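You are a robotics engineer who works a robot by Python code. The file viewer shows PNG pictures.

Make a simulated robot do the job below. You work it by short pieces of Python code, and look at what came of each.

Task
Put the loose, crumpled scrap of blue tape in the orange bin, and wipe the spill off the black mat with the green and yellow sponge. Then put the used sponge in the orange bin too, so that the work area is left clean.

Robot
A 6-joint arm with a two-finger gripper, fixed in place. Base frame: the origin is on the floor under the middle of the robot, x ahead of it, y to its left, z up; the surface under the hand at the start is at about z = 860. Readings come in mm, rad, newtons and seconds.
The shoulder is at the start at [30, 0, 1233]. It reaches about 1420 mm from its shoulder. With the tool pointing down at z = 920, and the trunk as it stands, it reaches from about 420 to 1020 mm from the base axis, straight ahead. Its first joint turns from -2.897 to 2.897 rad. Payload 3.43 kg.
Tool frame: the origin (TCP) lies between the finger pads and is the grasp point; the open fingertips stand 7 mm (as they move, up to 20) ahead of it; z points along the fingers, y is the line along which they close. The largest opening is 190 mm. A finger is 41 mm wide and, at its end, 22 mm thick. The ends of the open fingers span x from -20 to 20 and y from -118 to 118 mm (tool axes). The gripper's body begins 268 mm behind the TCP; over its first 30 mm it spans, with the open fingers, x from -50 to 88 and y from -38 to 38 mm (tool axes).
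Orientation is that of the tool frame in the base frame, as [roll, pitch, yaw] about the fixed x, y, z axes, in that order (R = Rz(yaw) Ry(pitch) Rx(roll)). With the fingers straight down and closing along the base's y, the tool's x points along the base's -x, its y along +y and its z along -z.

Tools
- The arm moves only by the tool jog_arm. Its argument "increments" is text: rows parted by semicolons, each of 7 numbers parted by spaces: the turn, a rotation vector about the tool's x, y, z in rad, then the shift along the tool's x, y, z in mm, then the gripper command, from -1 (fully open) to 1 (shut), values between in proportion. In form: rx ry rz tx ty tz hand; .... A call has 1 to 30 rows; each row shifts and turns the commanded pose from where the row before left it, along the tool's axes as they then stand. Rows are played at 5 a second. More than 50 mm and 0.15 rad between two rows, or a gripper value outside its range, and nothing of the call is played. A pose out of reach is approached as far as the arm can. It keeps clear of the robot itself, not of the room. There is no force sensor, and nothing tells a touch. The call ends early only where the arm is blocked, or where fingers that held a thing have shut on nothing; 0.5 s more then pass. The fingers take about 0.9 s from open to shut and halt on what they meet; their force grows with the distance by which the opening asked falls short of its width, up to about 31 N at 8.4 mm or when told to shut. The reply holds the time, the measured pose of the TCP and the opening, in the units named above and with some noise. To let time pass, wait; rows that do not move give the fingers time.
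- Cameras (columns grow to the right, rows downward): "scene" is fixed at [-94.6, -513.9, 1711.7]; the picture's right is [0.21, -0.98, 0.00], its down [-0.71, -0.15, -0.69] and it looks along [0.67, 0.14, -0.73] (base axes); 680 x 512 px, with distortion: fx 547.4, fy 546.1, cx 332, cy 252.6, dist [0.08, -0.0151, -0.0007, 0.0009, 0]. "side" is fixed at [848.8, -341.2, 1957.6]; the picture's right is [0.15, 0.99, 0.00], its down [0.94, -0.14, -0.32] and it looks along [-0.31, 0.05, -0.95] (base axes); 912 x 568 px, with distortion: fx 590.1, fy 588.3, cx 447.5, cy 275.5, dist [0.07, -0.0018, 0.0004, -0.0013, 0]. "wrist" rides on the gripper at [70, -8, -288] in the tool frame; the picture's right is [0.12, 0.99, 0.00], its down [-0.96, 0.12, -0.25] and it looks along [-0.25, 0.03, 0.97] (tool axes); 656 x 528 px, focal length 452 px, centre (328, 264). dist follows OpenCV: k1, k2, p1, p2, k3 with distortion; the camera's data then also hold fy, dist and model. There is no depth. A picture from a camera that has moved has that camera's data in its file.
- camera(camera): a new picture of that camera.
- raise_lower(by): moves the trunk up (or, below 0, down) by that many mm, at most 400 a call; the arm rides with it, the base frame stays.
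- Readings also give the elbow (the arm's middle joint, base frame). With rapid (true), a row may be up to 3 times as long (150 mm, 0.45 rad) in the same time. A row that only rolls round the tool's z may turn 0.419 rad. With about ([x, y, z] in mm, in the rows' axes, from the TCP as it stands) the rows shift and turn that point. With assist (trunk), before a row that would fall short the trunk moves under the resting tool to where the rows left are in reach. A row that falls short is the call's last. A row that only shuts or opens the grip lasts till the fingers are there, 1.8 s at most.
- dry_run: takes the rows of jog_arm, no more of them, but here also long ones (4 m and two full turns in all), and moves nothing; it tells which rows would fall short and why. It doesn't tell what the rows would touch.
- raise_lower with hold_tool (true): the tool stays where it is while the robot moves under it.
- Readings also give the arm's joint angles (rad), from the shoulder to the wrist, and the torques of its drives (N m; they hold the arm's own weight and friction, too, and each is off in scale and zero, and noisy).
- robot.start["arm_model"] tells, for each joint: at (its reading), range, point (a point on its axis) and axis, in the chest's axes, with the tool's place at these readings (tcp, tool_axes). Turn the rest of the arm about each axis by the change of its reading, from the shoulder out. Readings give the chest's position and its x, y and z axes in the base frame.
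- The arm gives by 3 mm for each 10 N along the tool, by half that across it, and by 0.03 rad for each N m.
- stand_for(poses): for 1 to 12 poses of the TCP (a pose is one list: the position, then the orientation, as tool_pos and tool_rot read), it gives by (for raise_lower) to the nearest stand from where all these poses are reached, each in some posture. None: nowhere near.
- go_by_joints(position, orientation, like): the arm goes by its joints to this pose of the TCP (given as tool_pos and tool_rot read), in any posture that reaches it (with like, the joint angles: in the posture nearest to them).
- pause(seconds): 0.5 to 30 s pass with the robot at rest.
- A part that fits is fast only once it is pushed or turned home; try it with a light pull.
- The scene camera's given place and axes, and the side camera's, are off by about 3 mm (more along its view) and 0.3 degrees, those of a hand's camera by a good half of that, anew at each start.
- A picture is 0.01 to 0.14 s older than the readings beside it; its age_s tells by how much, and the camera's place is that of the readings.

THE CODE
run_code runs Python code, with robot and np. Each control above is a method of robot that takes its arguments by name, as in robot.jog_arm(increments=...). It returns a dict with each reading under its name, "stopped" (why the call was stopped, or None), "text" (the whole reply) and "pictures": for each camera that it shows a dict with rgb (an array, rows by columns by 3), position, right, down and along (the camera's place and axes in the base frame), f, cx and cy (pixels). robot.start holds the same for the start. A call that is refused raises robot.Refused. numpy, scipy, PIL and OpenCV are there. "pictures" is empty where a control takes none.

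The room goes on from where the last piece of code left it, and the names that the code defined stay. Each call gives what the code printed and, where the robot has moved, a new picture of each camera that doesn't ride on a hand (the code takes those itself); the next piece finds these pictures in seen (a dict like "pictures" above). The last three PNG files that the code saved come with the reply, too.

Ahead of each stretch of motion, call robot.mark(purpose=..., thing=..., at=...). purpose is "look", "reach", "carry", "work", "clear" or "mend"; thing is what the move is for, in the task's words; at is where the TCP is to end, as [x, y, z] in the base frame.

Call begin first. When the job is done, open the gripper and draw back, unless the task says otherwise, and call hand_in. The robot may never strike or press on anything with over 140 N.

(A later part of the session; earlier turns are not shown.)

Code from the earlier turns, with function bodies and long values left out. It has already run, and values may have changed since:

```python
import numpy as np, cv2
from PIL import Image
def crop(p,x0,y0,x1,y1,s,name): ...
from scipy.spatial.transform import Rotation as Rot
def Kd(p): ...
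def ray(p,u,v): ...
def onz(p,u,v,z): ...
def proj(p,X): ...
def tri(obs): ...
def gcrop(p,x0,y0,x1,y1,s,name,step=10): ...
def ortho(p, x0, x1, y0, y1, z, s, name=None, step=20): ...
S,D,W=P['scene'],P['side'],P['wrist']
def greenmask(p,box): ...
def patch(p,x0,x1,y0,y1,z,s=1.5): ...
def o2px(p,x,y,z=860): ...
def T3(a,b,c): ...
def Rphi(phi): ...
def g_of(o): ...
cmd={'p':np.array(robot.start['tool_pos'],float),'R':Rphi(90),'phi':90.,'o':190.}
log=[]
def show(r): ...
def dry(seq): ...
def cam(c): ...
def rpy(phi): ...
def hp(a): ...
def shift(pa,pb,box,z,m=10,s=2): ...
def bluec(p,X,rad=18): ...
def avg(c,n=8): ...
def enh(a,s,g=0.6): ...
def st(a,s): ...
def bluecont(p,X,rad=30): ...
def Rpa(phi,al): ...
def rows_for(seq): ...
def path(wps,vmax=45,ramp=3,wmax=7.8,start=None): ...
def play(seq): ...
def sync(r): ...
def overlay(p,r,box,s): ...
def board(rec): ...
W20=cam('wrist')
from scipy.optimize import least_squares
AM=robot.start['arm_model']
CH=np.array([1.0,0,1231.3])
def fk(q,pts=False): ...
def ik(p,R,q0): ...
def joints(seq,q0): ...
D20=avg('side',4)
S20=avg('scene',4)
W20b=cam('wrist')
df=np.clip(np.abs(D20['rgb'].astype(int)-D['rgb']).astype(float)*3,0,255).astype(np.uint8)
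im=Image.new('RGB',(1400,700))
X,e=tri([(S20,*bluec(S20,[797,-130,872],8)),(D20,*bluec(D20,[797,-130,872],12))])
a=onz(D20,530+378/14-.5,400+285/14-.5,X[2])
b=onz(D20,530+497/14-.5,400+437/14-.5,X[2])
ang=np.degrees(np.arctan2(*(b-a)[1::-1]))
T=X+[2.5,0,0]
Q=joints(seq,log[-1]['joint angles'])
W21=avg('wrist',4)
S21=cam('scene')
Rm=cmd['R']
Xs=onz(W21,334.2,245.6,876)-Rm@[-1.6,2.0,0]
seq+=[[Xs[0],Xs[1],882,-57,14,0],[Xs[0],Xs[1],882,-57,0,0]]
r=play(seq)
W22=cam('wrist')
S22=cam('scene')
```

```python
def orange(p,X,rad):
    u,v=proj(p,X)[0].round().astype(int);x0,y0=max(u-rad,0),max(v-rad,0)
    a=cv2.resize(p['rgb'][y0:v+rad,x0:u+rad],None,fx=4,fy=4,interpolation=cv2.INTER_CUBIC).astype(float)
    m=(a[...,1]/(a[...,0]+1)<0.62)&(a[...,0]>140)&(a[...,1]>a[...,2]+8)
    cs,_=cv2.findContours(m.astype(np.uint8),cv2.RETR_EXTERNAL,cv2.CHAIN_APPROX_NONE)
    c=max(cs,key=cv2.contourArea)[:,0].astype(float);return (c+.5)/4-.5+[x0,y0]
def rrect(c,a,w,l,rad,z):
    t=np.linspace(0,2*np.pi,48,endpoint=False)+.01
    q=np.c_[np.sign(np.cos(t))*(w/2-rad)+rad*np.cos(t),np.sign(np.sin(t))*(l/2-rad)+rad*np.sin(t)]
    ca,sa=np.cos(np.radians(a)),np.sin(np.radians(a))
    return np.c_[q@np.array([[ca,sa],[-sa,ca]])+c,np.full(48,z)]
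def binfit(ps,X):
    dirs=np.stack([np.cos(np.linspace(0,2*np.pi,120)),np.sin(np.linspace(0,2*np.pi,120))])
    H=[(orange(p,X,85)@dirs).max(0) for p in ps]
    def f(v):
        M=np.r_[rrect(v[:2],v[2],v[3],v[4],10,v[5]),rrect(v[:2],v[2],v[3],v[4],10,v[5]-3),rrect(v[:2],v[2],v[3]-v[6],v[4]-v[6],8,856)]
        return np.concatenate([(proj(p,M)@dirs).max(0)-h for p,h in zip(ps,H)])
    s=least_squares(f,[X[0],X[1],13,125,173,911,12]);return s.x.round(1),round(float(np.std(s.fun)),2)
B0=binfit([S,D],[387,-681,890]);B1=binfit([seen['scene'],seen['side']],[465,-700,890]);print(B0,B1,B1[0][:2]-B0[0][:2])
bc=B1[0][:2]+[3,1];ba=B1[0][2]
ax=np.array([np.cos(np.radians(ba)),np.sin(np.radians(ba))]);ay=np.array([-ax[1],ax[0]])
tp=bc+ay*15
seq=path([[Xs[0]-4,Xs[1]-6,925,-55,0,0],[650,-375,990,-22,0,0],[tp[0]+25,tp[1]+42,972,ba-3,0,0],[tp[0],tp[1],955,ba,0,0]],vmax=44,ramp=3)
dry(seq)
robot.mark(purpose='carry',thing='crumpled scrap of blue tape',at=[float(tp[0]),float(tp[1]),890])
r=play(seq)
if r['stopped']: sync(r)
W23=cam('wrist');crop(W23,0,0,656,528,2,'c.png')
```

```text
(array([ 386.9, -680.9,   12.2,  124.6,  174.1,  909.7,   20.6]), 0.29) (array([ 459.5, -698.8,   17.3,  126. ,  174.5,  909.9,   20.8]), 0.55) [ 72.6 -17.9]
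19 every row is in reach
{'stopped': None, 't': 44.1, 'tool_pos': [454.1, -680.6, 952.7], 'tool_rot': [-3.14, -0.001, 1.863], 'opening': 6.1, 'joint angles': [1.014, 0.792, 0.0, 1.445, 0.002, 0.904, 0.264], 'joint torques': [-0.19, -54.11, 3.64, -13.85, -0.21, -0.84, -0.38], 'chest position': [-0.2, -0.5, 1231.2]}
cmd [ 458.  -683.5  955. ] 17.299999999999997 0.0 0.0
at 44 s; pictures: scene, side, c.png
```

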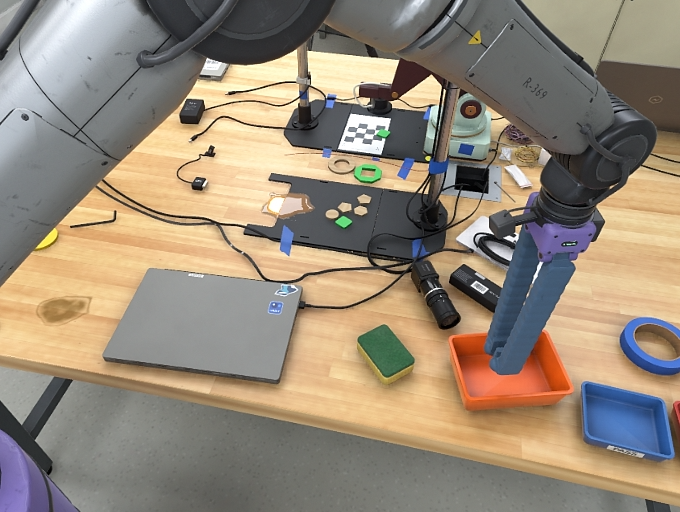

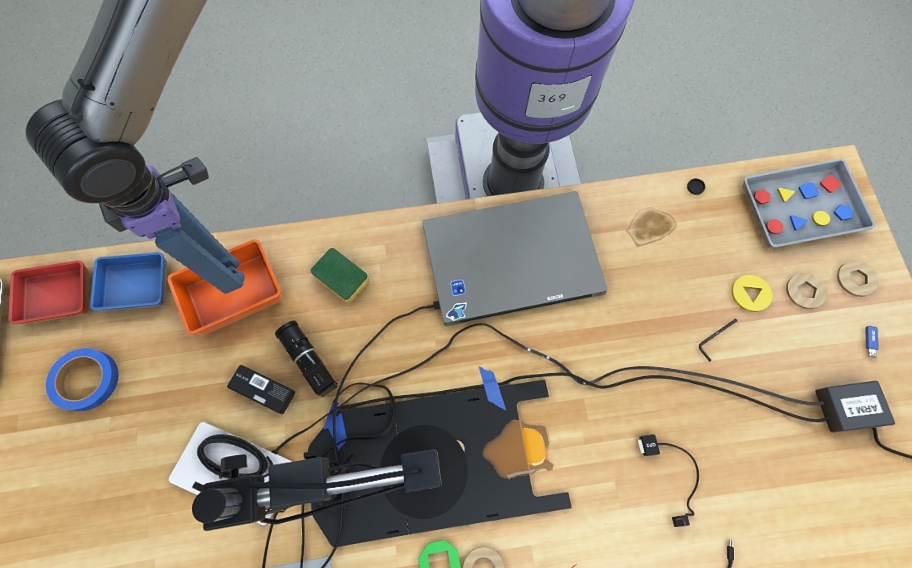

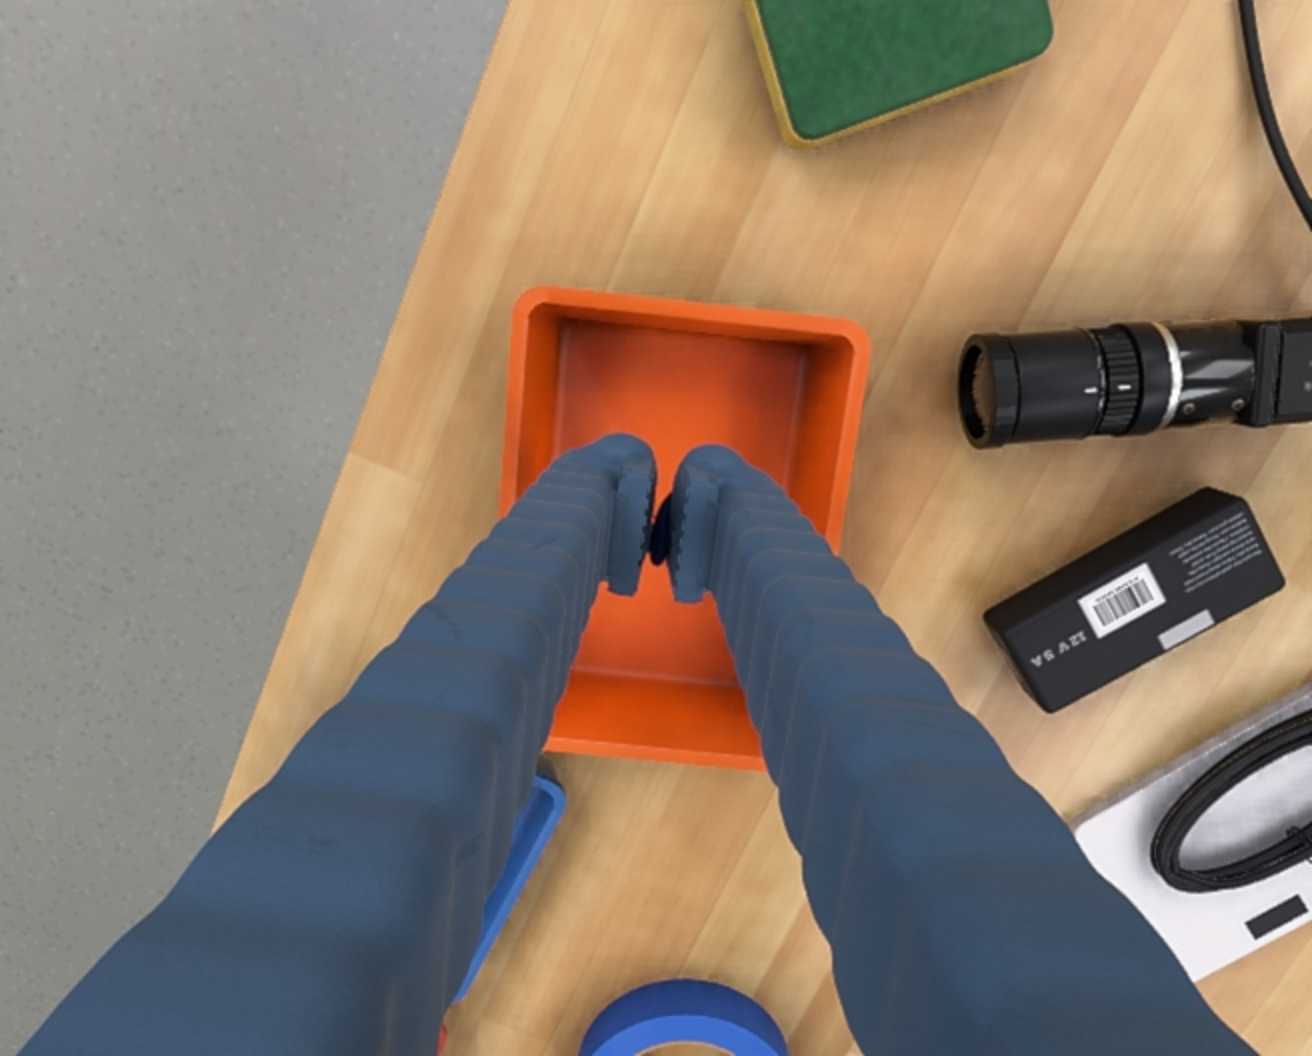

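```python
hist=[(np.array([798.9,-130.2,913.7]),Rot.from_euler('xyz',log[-3]['tool_rot']).as_matrix(),log[-3]),(np.array([Xs[0],Xs[1],882]),Rpa(-57,0),log[-2]),(cmd['p'].copy(),cmd['R'].copy(),log[-1])]
def resync():
    global hist
    c=cmd['p'].copy()
    def f(v):
        Rv=Rot.from_rotvec(v[:3]).as_matrix();o=[]
        for p,R,rr in hist:
            o+=list(Rv@(p-c)+c+v[3:]-rr['tool_pos'])+list(Rot.from_matrix((Rv@R).T@Rot.from_euler('xyz',rr['tool_rot']).as_matrix()).as_rotvec()/.003)
        return o
    s=least_squares(f,np.zeros(6));v=s.x;Rv=Rot.from_rotvec(v[:3]).as_matrix();print('resync',v.round(4),np.std(s.fun).round(2))
    hist=[(Rv@(p-c)+c+v[3:],Rv@R,rr) for p,R,rr in hist]
    cmd['p']=c+v[3:];cmd['R']=Rv@cmd['R']
resync()
def go(seq):
    global hist
    r=play(seq)
    if r['stopped']: sync(r);hist=[]
    return r
def note(r): hist.append((cmd['p'].copy(),cmd['R'].copy(),r))
print('rim inner corners by wrist',[onz(W23,u/2,v/2,913).round(1) for u,v in [(532,302),(855,336)]],'floor',[onz(W23,u/2,v/2,862).round(1) for u,v in [(566,322),(805,346)]],bc)
e=bc+[-61,6]
robot.mark(purpose='mend',thing='orange bin',at=[float(e[0]),float(e[1]),894])
seq=path([[bc[0]-9,bc[1]+2,925,ba,0,0],[bc[0]-19,bc[1]+1,897,ba,0,0],[bc[0]-32,bc[1]+2,894,ba,0,0],[e[0],e[1],894,ba,0,0]],vmax=14,ramp=2.5)
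print(len(seq));r=go(seq);note(r)
W24=cam('wrist');crop(W24,0,0,656,528,2,'c.png')
S24=cam('scene');D24=cam('side');B2=binfit([S24,D24],[425,-695,890]);print(B2,B2[0][:2]-B0[0][:2],B2[0][:2]-B1[0][:2])
```

```text
resync [ 0.0038 -0.0004 -0.0059 -3.1024  2.583  -1.4019] 0.89
rim inner corners by wrist [array([ 388.4, -635.6,  913. ]), array([ 497.2, -600.7,  913. ])] floor [array([ 397.9, -640.3,  862. ]), array([ 491.2, -609.9,  862. ])] [ 462.5 -697.8]
10
{'stopped': None, 't': 46.3, 'tool_pos': [401.8, -692.0, 891.2], 'tool_rot': [3.134, 0.004, 1.872], 'opening': 6.1, 'joint angles': [1.082, 0.829, 0.0, 1.539, 0.009, 0.768, 0.182], 'joint torques': [0.5, -53.67, 3.32, -12.07, -0.38, -0.77, -0.33], 'chest position': [-0.2, -0.5, 1231.2]}
cmd [ 401.5 -691.8  894. ] 17.3 0.0 0.0
(array([ 417.6, -699.3,   15.9,  123.2,  177. ,  902.4,   21. ]), 2.07) [ 30.7 -18.4] [-41.9  -0.5]
at 46 s; pictures: scene, side, c.png
```

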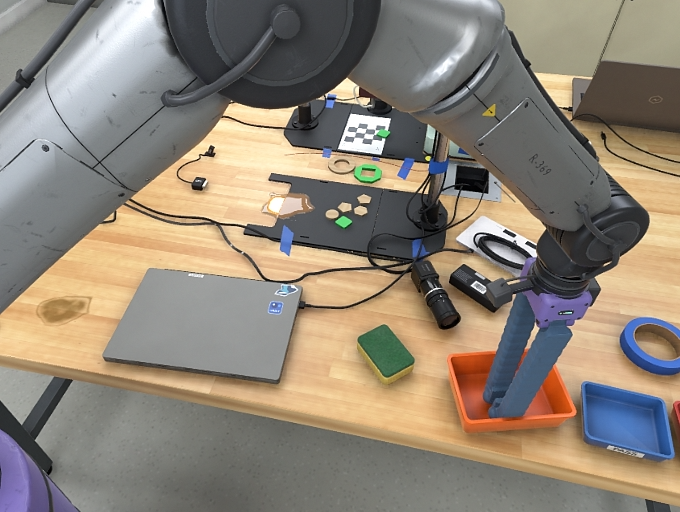

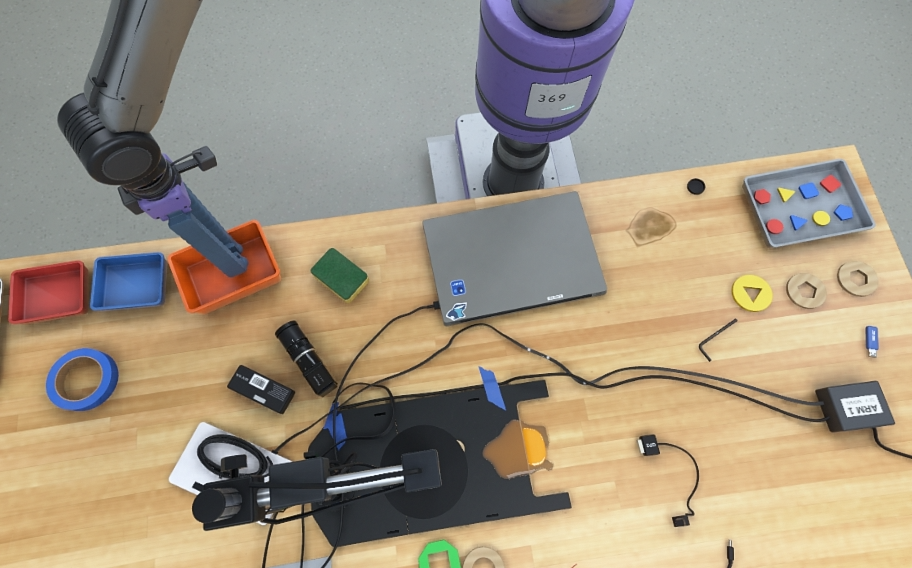

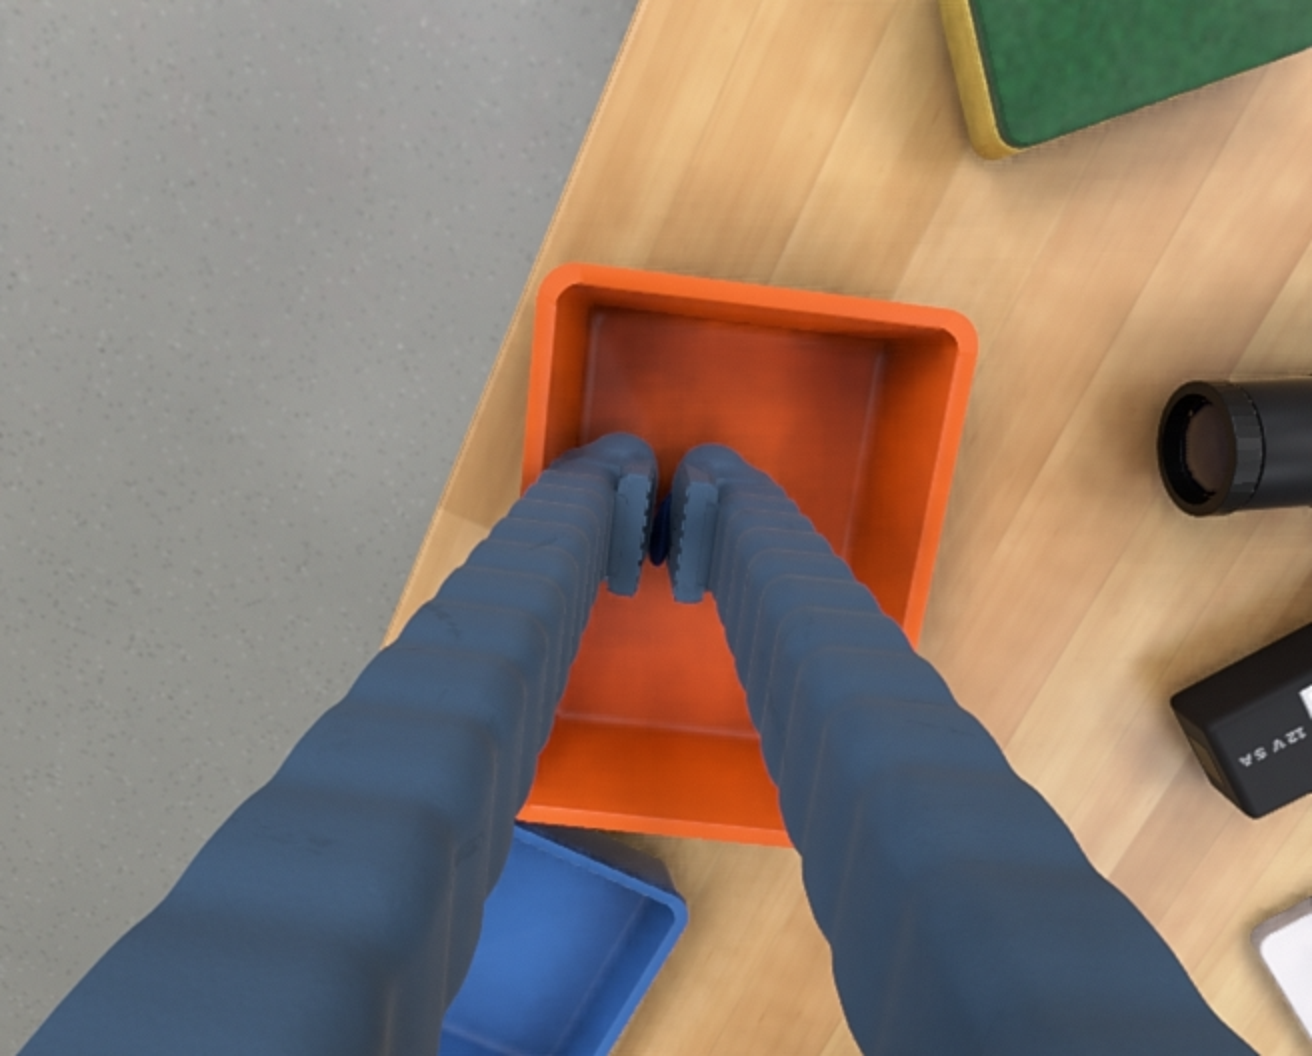

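```python
Rc=np.array([[0.12,0.99,0.0],[-0.96,0.12,-0.25],[-0.25,0.03,0.97]])
def fixw(p):
    R=np.stack([p['right'],p['down'],p['along']],1)@Rc;q=dict(p);q['position']=p['position']-R@[-1.6,2.0,0];return q
def gm(p,X,rad):
    u,v=proj(p,X)[0].round().astype(int);return greenmask(p,(max(u-rad,0),max(v-rad,0),min(u+rad,p['rgb'].shape[1]),v+rad))
for z in (884,887,890,893):
    for nm,p,rad in [('W',W,65),('W20',W20,95),('W20b',W20b,95)]:
        p=fixw(p);c=gm(p,[461,-493,888],rad);q=np.array([onz(p,u,v,z)[:2] for u,v in c[::4]],np.float32)
        rr=cv2.minAreaRect(q);print(z,nm,np.round(rr[0],1),np.round(rr[1],1),round(rr[2],1))
p=fixw(W24);p3=fixw(W23)
for a,b in [((566,322),(598,310)),((805,346),(881,342)),((532,302),(562,289)),((855,336),(955,336))]:
    z=862 if a[1] in(322,346) else 913
    print(onz(p3,a[0]/2,a[1]/2,z).round(1),onz(p,b[0]/2,b[1]/2,z).round(1))
im=Image.new('RGB',(1500,800));im.paste(ortho(p,330,530,-800,-590,913,3.5),(0,0));im.paste(ortho(p,330,530,-800,-590,862,3.5),(750,0));im.save('a.png')
```

```text
884 W [ 460.7 -495.2] [95.5 64.7] 43.0
884 W20 [ 465.8 -490. ] [97.2 65.8] 43.1
884 W20b [ 465.6 -489.2] [97.2 65.7] 43.2
887 W [ 461.1 -494.1] [95.  64.4] 43.0
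887 W20 [ 464.7 -490.9] [96.4 65.2] 43.1
887 W20b [ 464.6 -490.2] [96.4 65.1] 43.2
890 W [ 461.5 -493. ] [94.5 64. ] 43.0
890 W20 [ 463.7 -491.8] [95.5 64.6] 43.1
890 W20b [ 463.5 -491.1] [95.5 64.5] 43.2
893 W [ 461.9 -492. ] [94.  63.7] 43.0
893 W20 [ 462.6 -492.8] [94.6 64. ] 43.1
893 W20b [ 462.5 -492. ] [94.6 64. ] 43.2
[ 395.5 -639.3  862. ] [ 356.8 -639.5  862. ]
[ 488.8 -609.   862. ] [ 449.3 -609.6  862. ]
[ 386.1 -634.7  913. ] [ 347.4 -636.3  913. ]
[ 494.8 -599.8  913. ] [ 455.1 -602.2  913. ]
at 46 s; pictures: a.png
```

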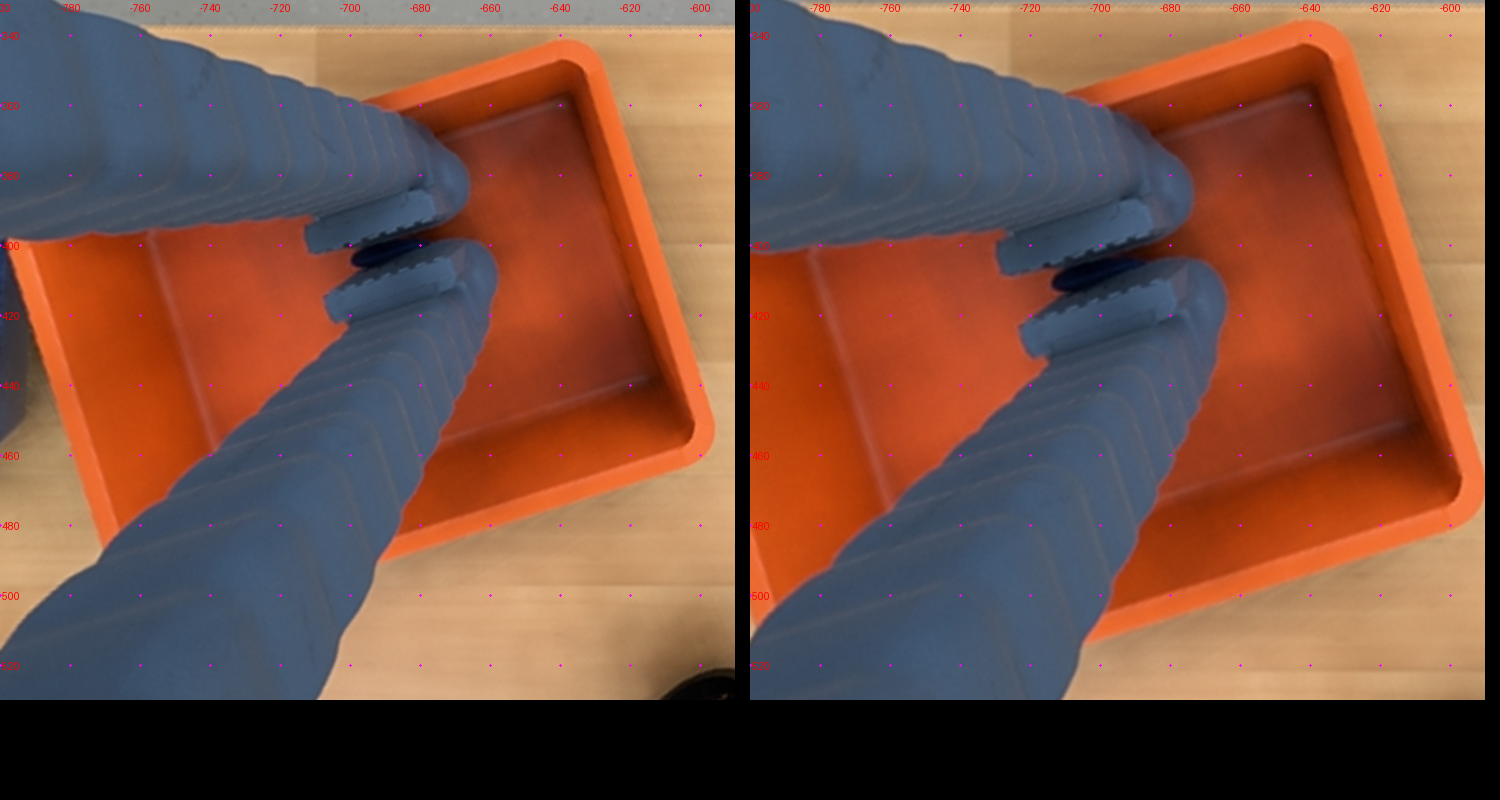

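```python
resync()
robot.mark(purpose='carry',thing='crumpled scrap of blue tape',at=[403,-658,889])
seq=path([[403,-658,890,ba,0,0]],vmax=14,ramp=2)
r=go(seq)
if not r['stopped']:
    note(r)
    robot.mark(purpose='clear',thing='crumpled scrap of blue tape',at=[418,-655,915])
    r=go([[403,-658,890,ba,22,0],[408,-657,894,ba,22,0],[417,-655,902,ba,22,0],[419,-654,915,ba,22,0]])
if not r['stopped']:
    robot.mark(purpose='reach',thing='green and yellow sponge',at=[462,-492,890])
    seq=path([[421,-645,950,ba-6,26,0],[441,-572,972,-17,75,0],[460,-500,955,-44,96,0],[462.3,-492.3,935,-47,96,0]],vmax=32,ramp=2,wmax=8)
    print(len(seq));r=go(seq);note(r)
W25=avg('wrist',3);crop(W25,0,0,656,528,2,'c.png')
```

```text
resync [ 0.0001 -0.0026  0.0001  0.1457 -0.0674 -1.281 ] 1.0
{'stopped': None, 't': 47.7, 'tool_pos': [402.7, -657.9, 889.7], 'tool_rot': [-3.139, -0.002, 1.872], 'opening': 6.1, 'joint angles': [1.054, 0.798, 0.0, 1.621, -0.005, 0.726, 0.218], 'joint torques': [0.04, -52.38, 3.17, -11.89, -0.3, -0.87, -0.35], 'chest position': [-0.3, -0.6, 1231.2]}
cmd [ 403. -658.  890.] 17.3 0.0 0.0
{'stopped': None, 't': 49.7, 'tool_pos': [418.4, -654.7, 914.1], 'tool_rot': [3.14, -0.003, 1.872], 'opening': 22.3, 'joint angles': [1.037, 0.773, 0.0, 1.602, 0.003, 0.768, 0.229], 'joint torques': [1.01, -50.97, 3.43, -12.55, -0.16, -0.9, -0.3], 'chest position': [-0.3, -0.4, 1231.2]}
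cmd [ 419. -654.  915.] 17.3 22.0 0.0
11
{'stopped': None, 't': 53.0, 'tool_pos': [461.3, -493.6, 934.6], 'tool_rot': [3.139, -0.001, 0.747], 'opening': 95.1, 'joint angles': [0.853, 0.614, 0.0, 1.899, 0.005, 0.627, 1.538], 'joint torques': [-0.99, -45.78, 3.42, -9.92, -0.43, -0.87, -0.25], 'chest position': [-0.1, -0.3, 1231.2]}
cmd [ 462.3 -492.3  935. ] -46.99999999999999 96.0 0.0
at 53 s; pictures: scene, side, c.png
```

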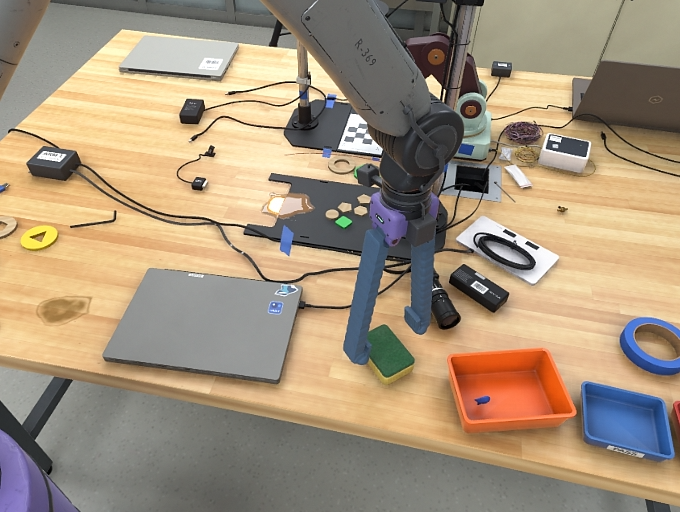

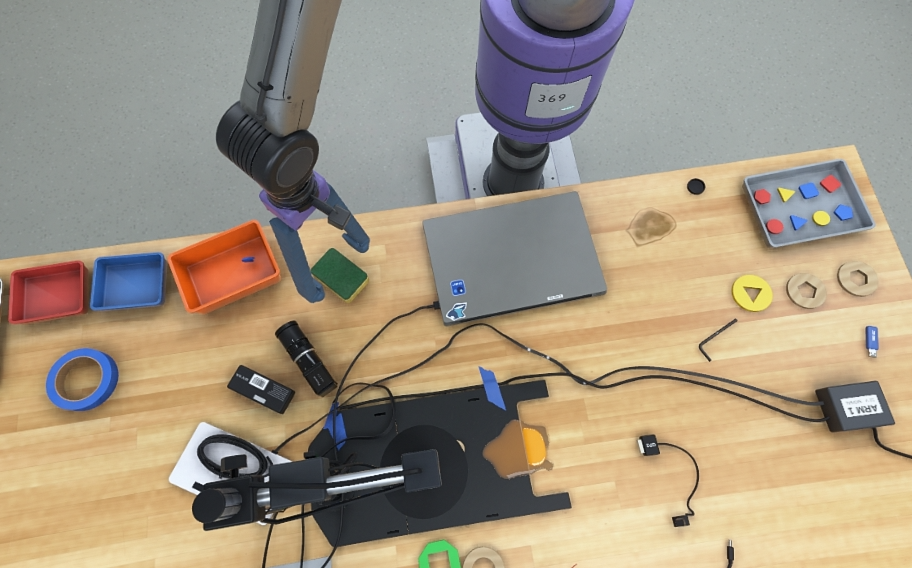

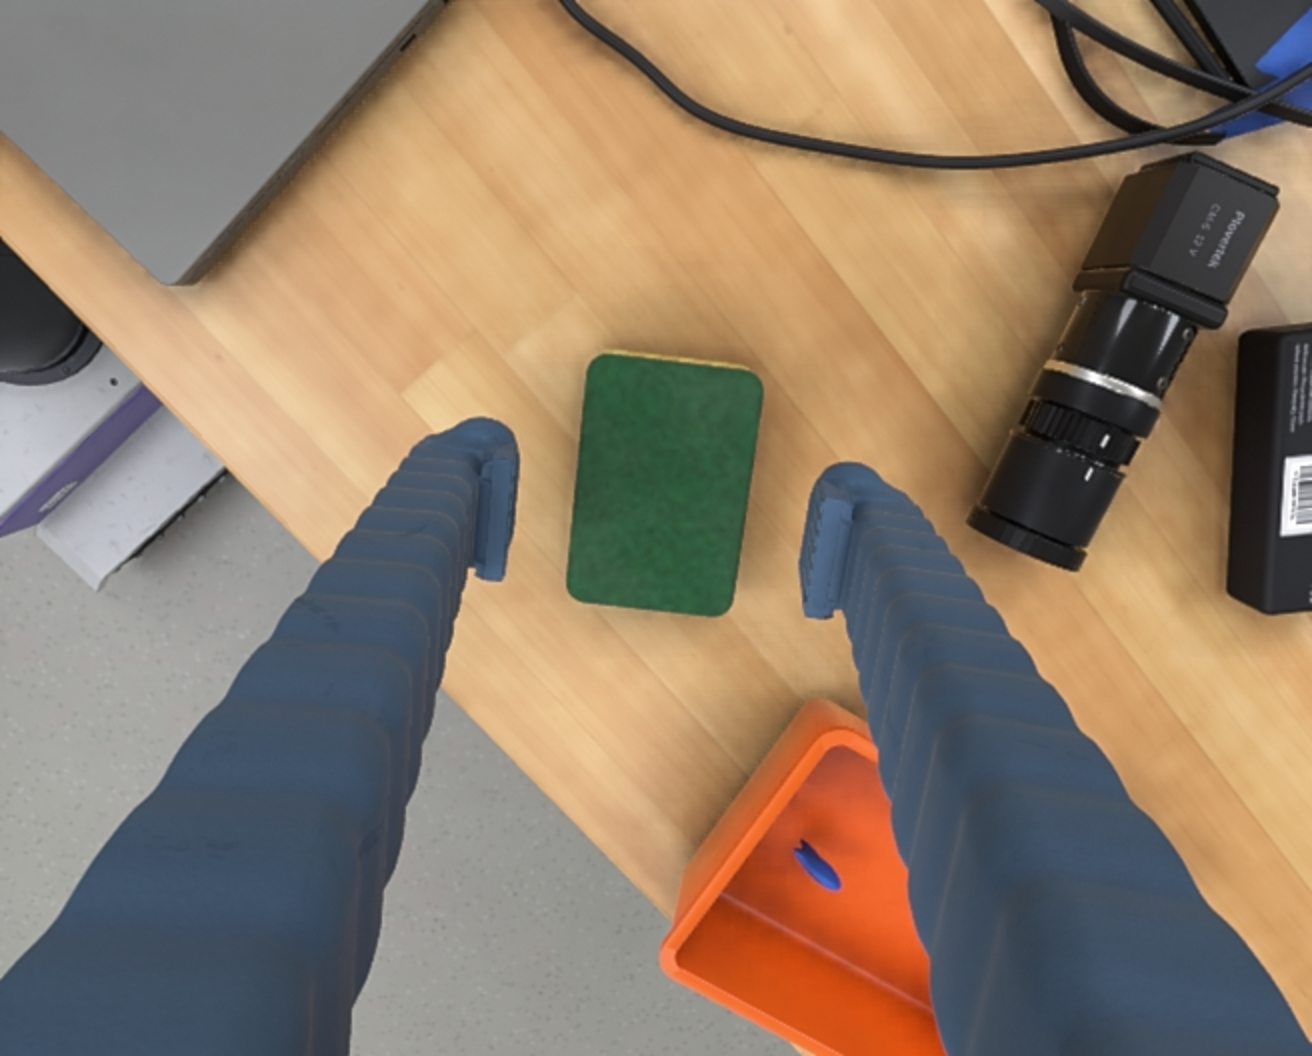

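```python
p=fixw(W25);c=gm(p,[462,-492,890],90);q=np.array([onz(p,u,v,891)[:2] for u,v in c[::4]],np.float32);rr=cv2.minAreaRect(q);print(rr)
sp=np.array(rr[0])+(cmd['p'][:2]-r['tool_pos'][:2]);print(sp)
robot.mark(purpose='reach',thing='green and yellow sponge',at=[float(sp[0]),float(sp[1]),888])
seq=path([[sp[0],sp[1],888.5,-47,80,0]],vmax=18,ramp=2)+[[sp[0],sp[1],888.5,-47,68,0],[sp[0],sp[1],888.5,-47,55,0]]
r=go(seq);note(r)
W26=avg('wrist',3);crop(W26,200,140,460,360,4,'c.png');gcrop(cam('scene'),330,290,450,400,8,'a.png')
```

```text
((466.322021484375, -491.8977966308594), (94.31421661376953, 64.17362213134766), 42.6781005859375)
[ 467.32202148 -490.59779663]
{'stopped': None, 't': 55.8, 'tool_pos': [467.9, -492.6, 888.8], 'tool_rot': [-3.136, 0.0, 0.746], 'opening': 56.3, 'joint angles': [0.845, 0.682, 0.0, 1.902, 0.0, 0.56, 1.55], 'joint torques': [-0.41, -45.7, 3.1, -9.21, -0.42, -0.86, -0.27], 'chest position': [-0.1, -0.4, 1231.2]}
cmd [ 467.3 -490.6  888.5] -47.0 55.0 0.0
at 56 s; pictures: scene, side, c.png, a.png
```

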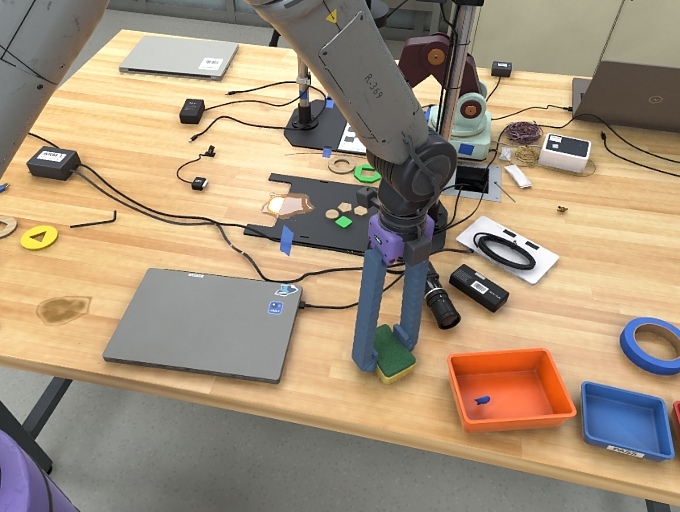

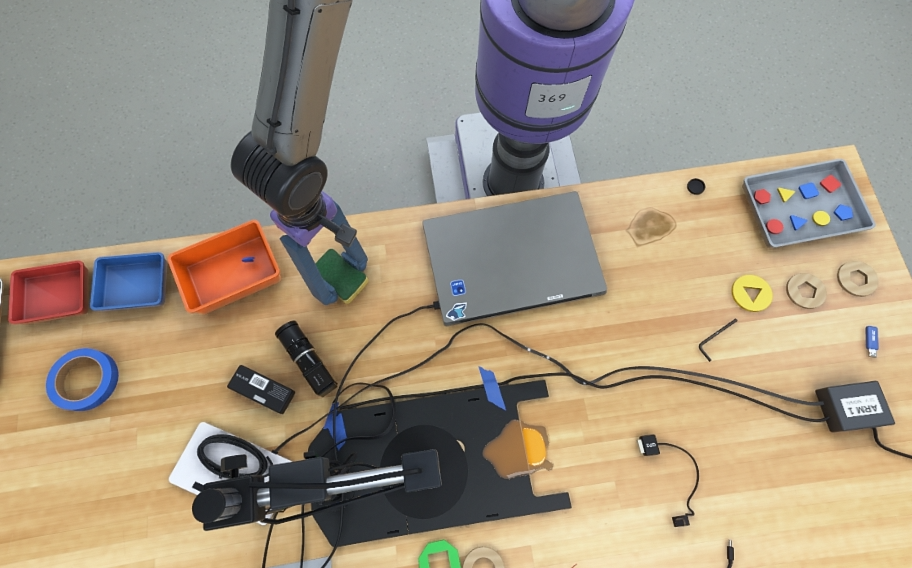

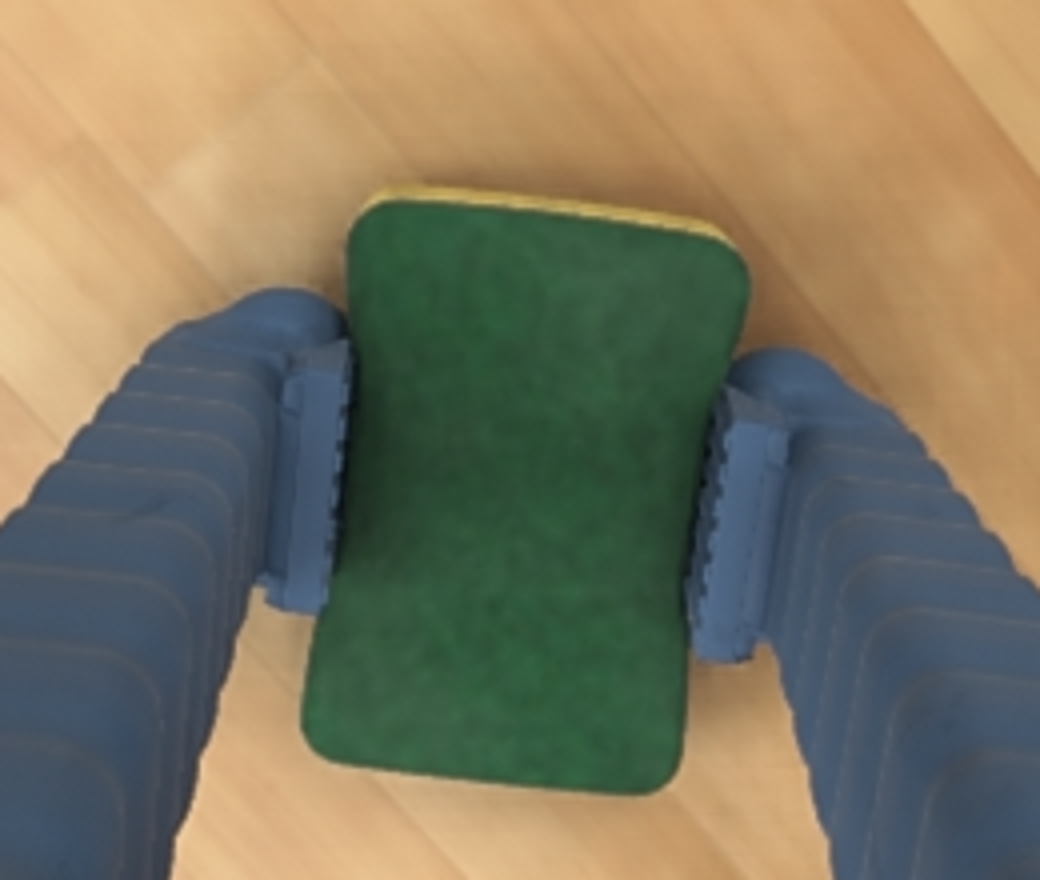

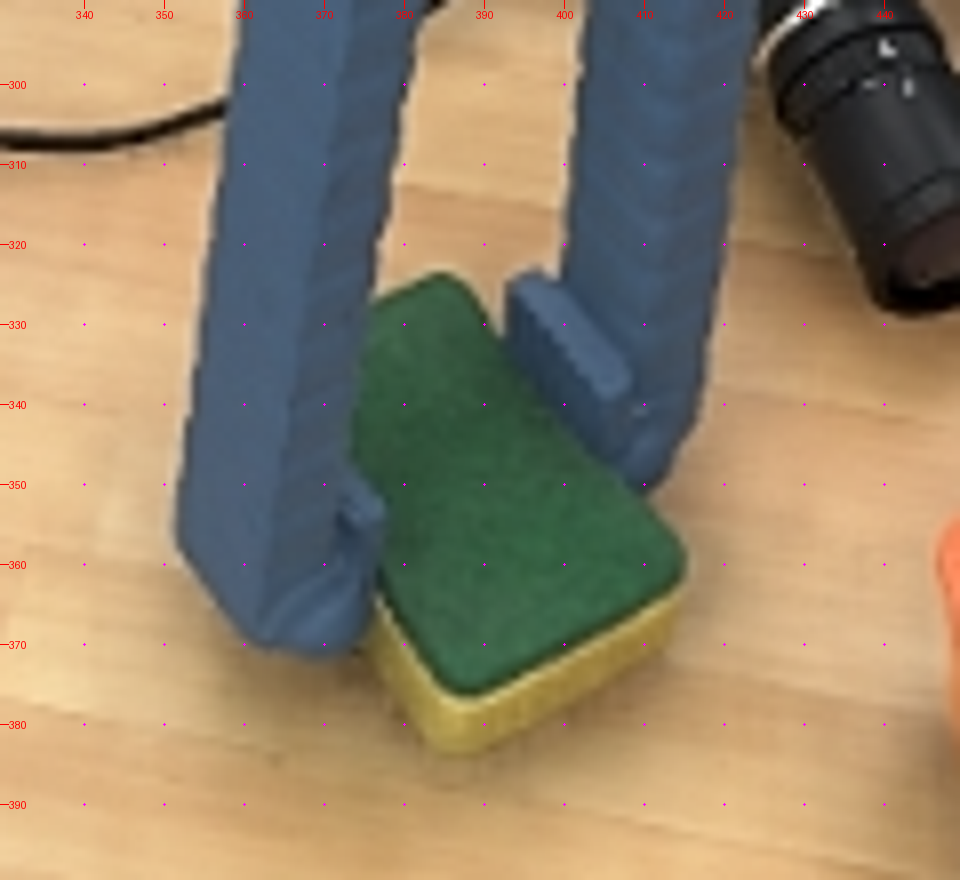

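```python
r=go([[sp[0],sp[1],888.5,-47,44,0]])
robot.mark(purpose='carry',thing='green and yellow sponge',at=[765,-236,915])
seq=path([[sp[0]+8,sp[1]+10,930,-45,44,0],[605,-335,968,-20,44,0],[738,-245,952,-2,44,0],[763,-236,918,0,44,0]],vmax=42,ramp=3)
dry(seq)
r=go(seq)
if not r['stopped']: note(r)
W27=avg('wrist',3);S27=cam('scene');D27=cam('side');crop(W27,0,0,656,528,2,'c.png');gcrop(S27,230,160,350,260,8,'a.png');gcrop(D27,370,340,650,540,4,'b.png',20)
```

```text
{'stopped': None, 't': 57.1, 'tool_pos': [468.4, -491.4, 889.9], 'tool_rot': [-3.136, 0.0, 0.746], 'opening': 46.0, 'joint angles': [0.843, 0.681, 0.0, 1.902, 0.0, 0.562, 1.552], 'joint torques': [0.96, -43.6, 3.96, -8.87, -0.57, -0.88, -0.25], 'chest position': [-0.2, -0.3, 1231.2]}
cmd [ 467.3 -490.6  888.5] -47.0 44.0 0.0
14 every row is in reach
{'stopped': None, 't': 61.0, 'tool_pos': [763.7, -236.4, 917.0], 'tool_rot': [-3.141, 0.0, 1.567], 'opening': 45.7, 'joint angles': [0.312, 0.78, 0.0, 1.576, 0.0, 0.784, 1.264], 'joint torques': [0.68, -53.37, 4.02, -11.32, -0.3, -0.85, -0.22], 'chest position': [0.4, 0.3, 1231.2]}
cmd [ 763. -236.  918.] 7.979727989493313e-17 44.0 0.0
at 61 s; pictures: scene, side, c.png, a.png, b.png
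```

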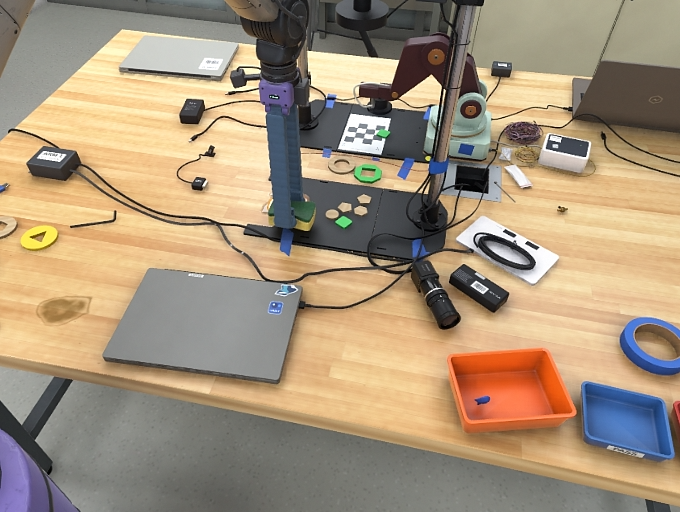

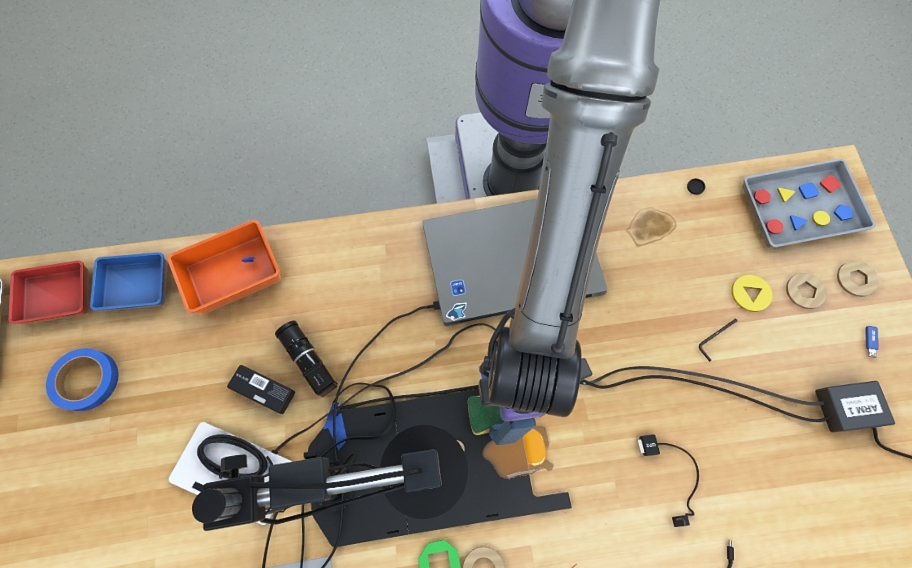

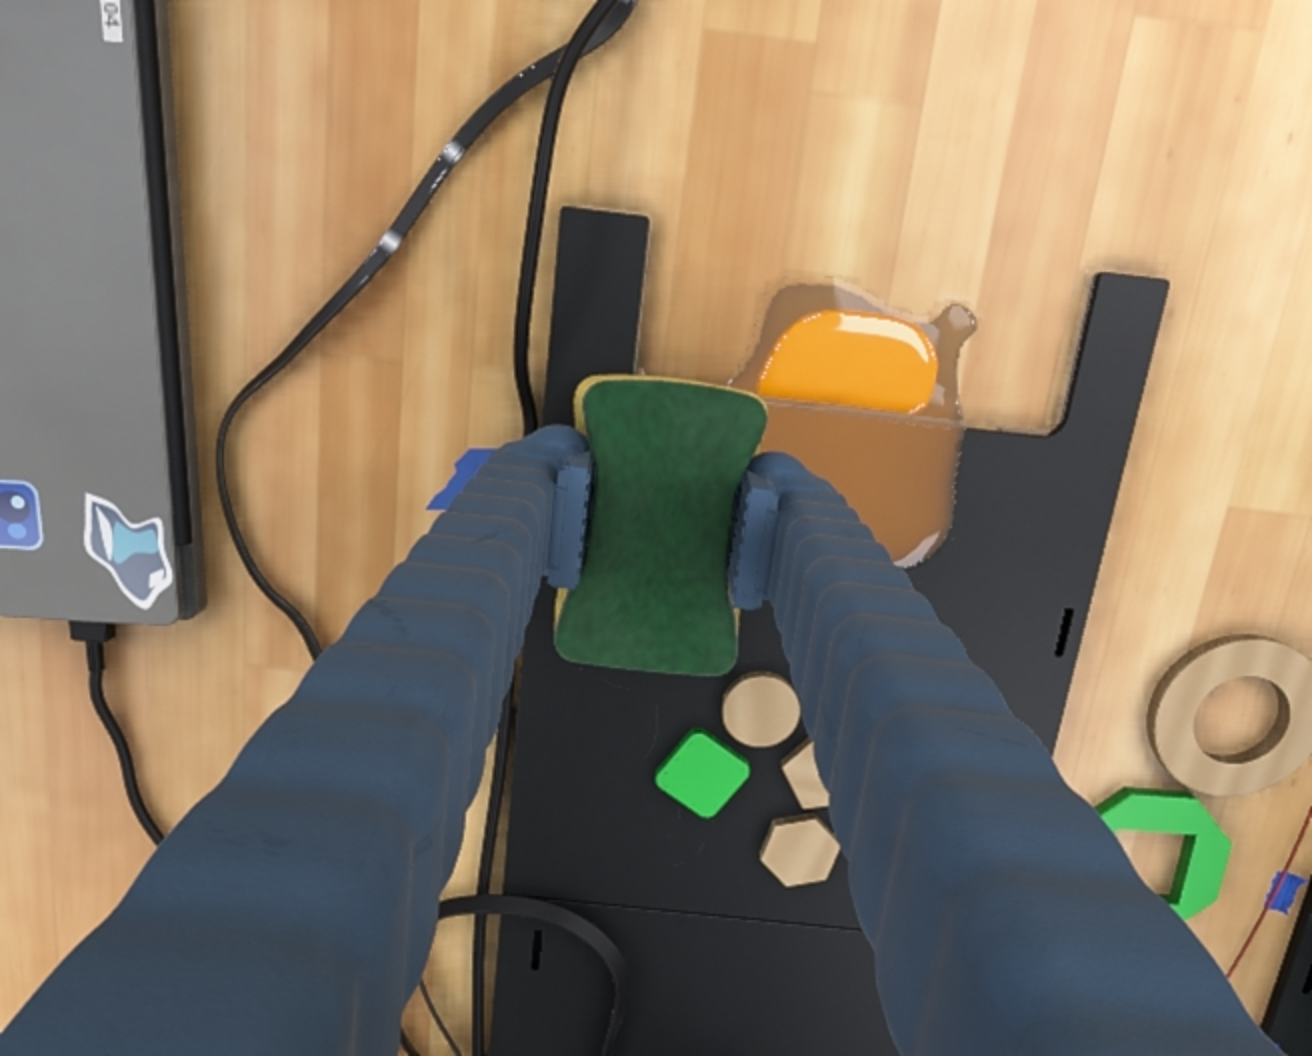

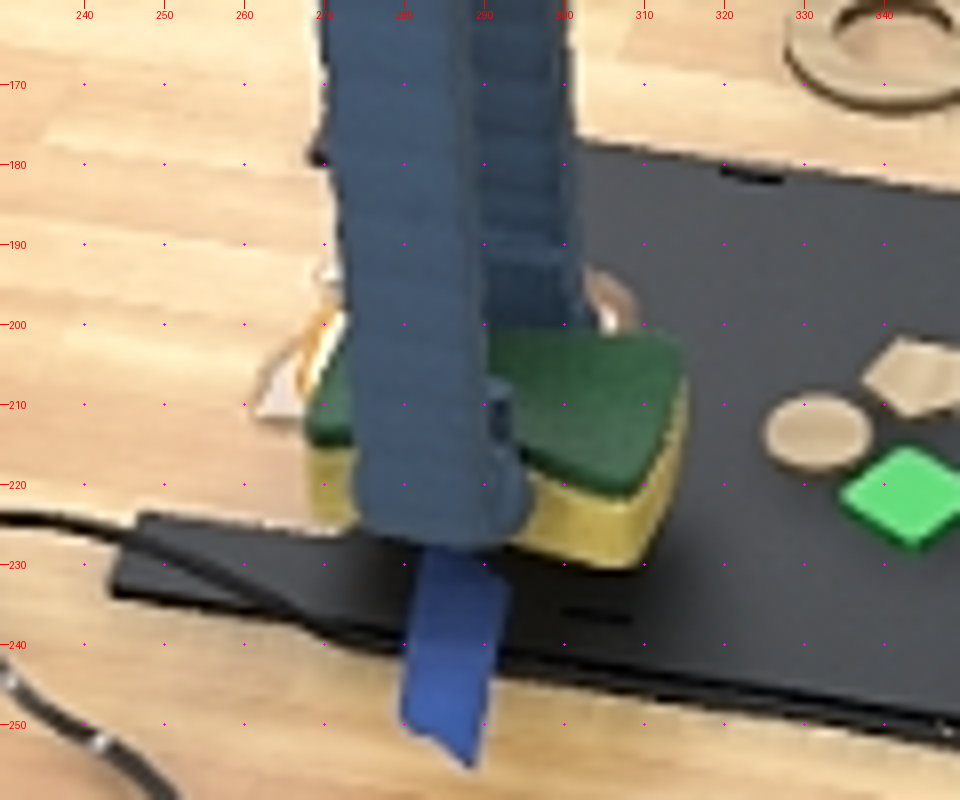

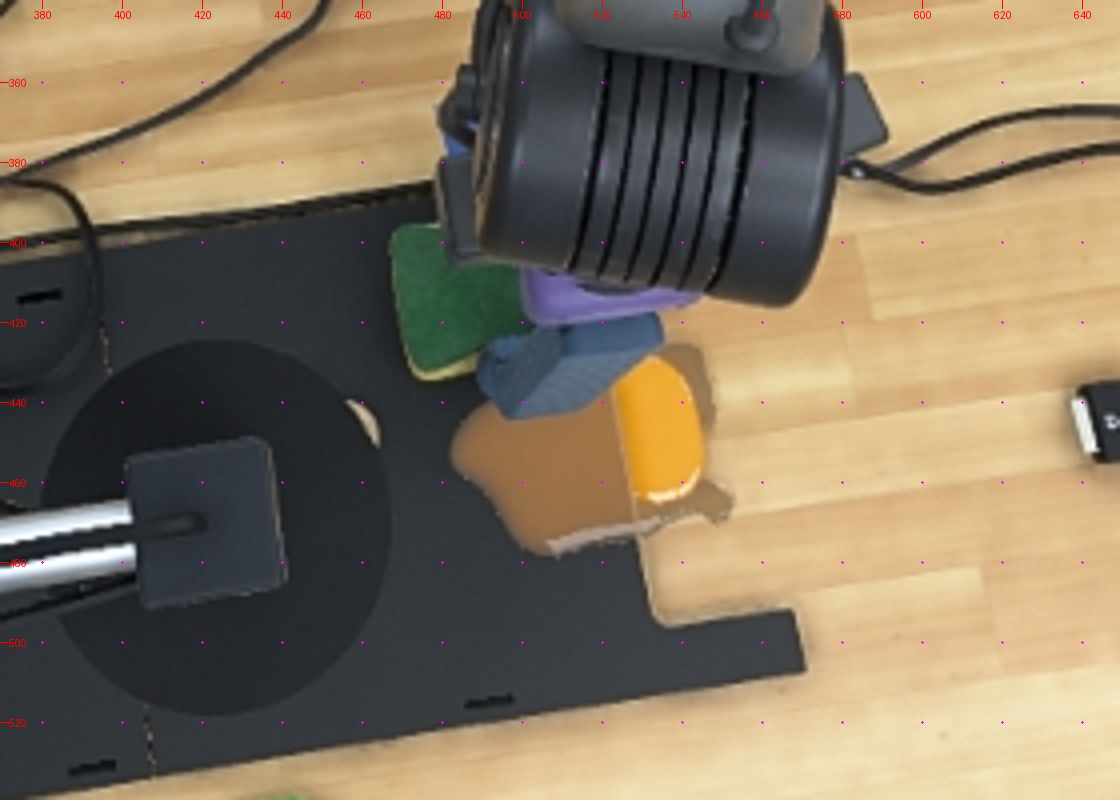

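```python
p=fixw(W27);print('sponge ends',onz(p,340,193,919),onz(p,322.5,335,919),'disc',onz(p,383,337,871),'mat edge',onz(p,500,217,866),'prongs',onz(p,321,150,866),onz(p,543,170,866))
robot.mark(purpose='work',thing='spill on the black mat',at=[900,-236,891])
seq=path([[764,-236,900,0,44,0],[770,-236,891.5,0,44,0],[790,-236,891.5,0,44,0],[900,-236,891.5,0,44,0]],vmax=12,ramp=2)
print(len(seq));r=go(seq)
W28=avg('wrist',2);S28=cam('scene');D28=cam('side');crop(W28,0,0,656,528,2,'c.png');gcrop(S28,230,150,350,250,8,'a.png');gcrop(D28,370,360,650,560,4,'b.png',20)
```

```text
sponge ends [ 765.43445733 -191.06987796  919.        ] [ 764.95753789 -287.33556648  919.        ] disc [ 814.59622312 -304.26755205  871.        ] mat edge [ 889.21582252 -200.23592962  866.        ] prongs [ 750.06199075 -166.70522088  866.        ] [ 913.44486615 -162.62387326  866.        ]
16
{'stopped': None, 't': 64.5, 'tool_pos': [899.4, -237.1, 893.7], 'tool_rot': [-3.136, 0.0, 1.566], 'opening': 45.9, 'joint angles': [0.265, 1.021, 0.0, 1.087, -0.002, 1.037, 1.311], 'joint torques': [-0.79, -59.13, 3.66, -13.87, 0.2, -2.09, -0.35], 'chest position': [0.0, 0.3, 1231.2]}
cmd [ 900.  -236.   891.5] 0.0 44.0 0.0
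at 65 s; pictures: scene, side, c.png, a.png, b.png
```

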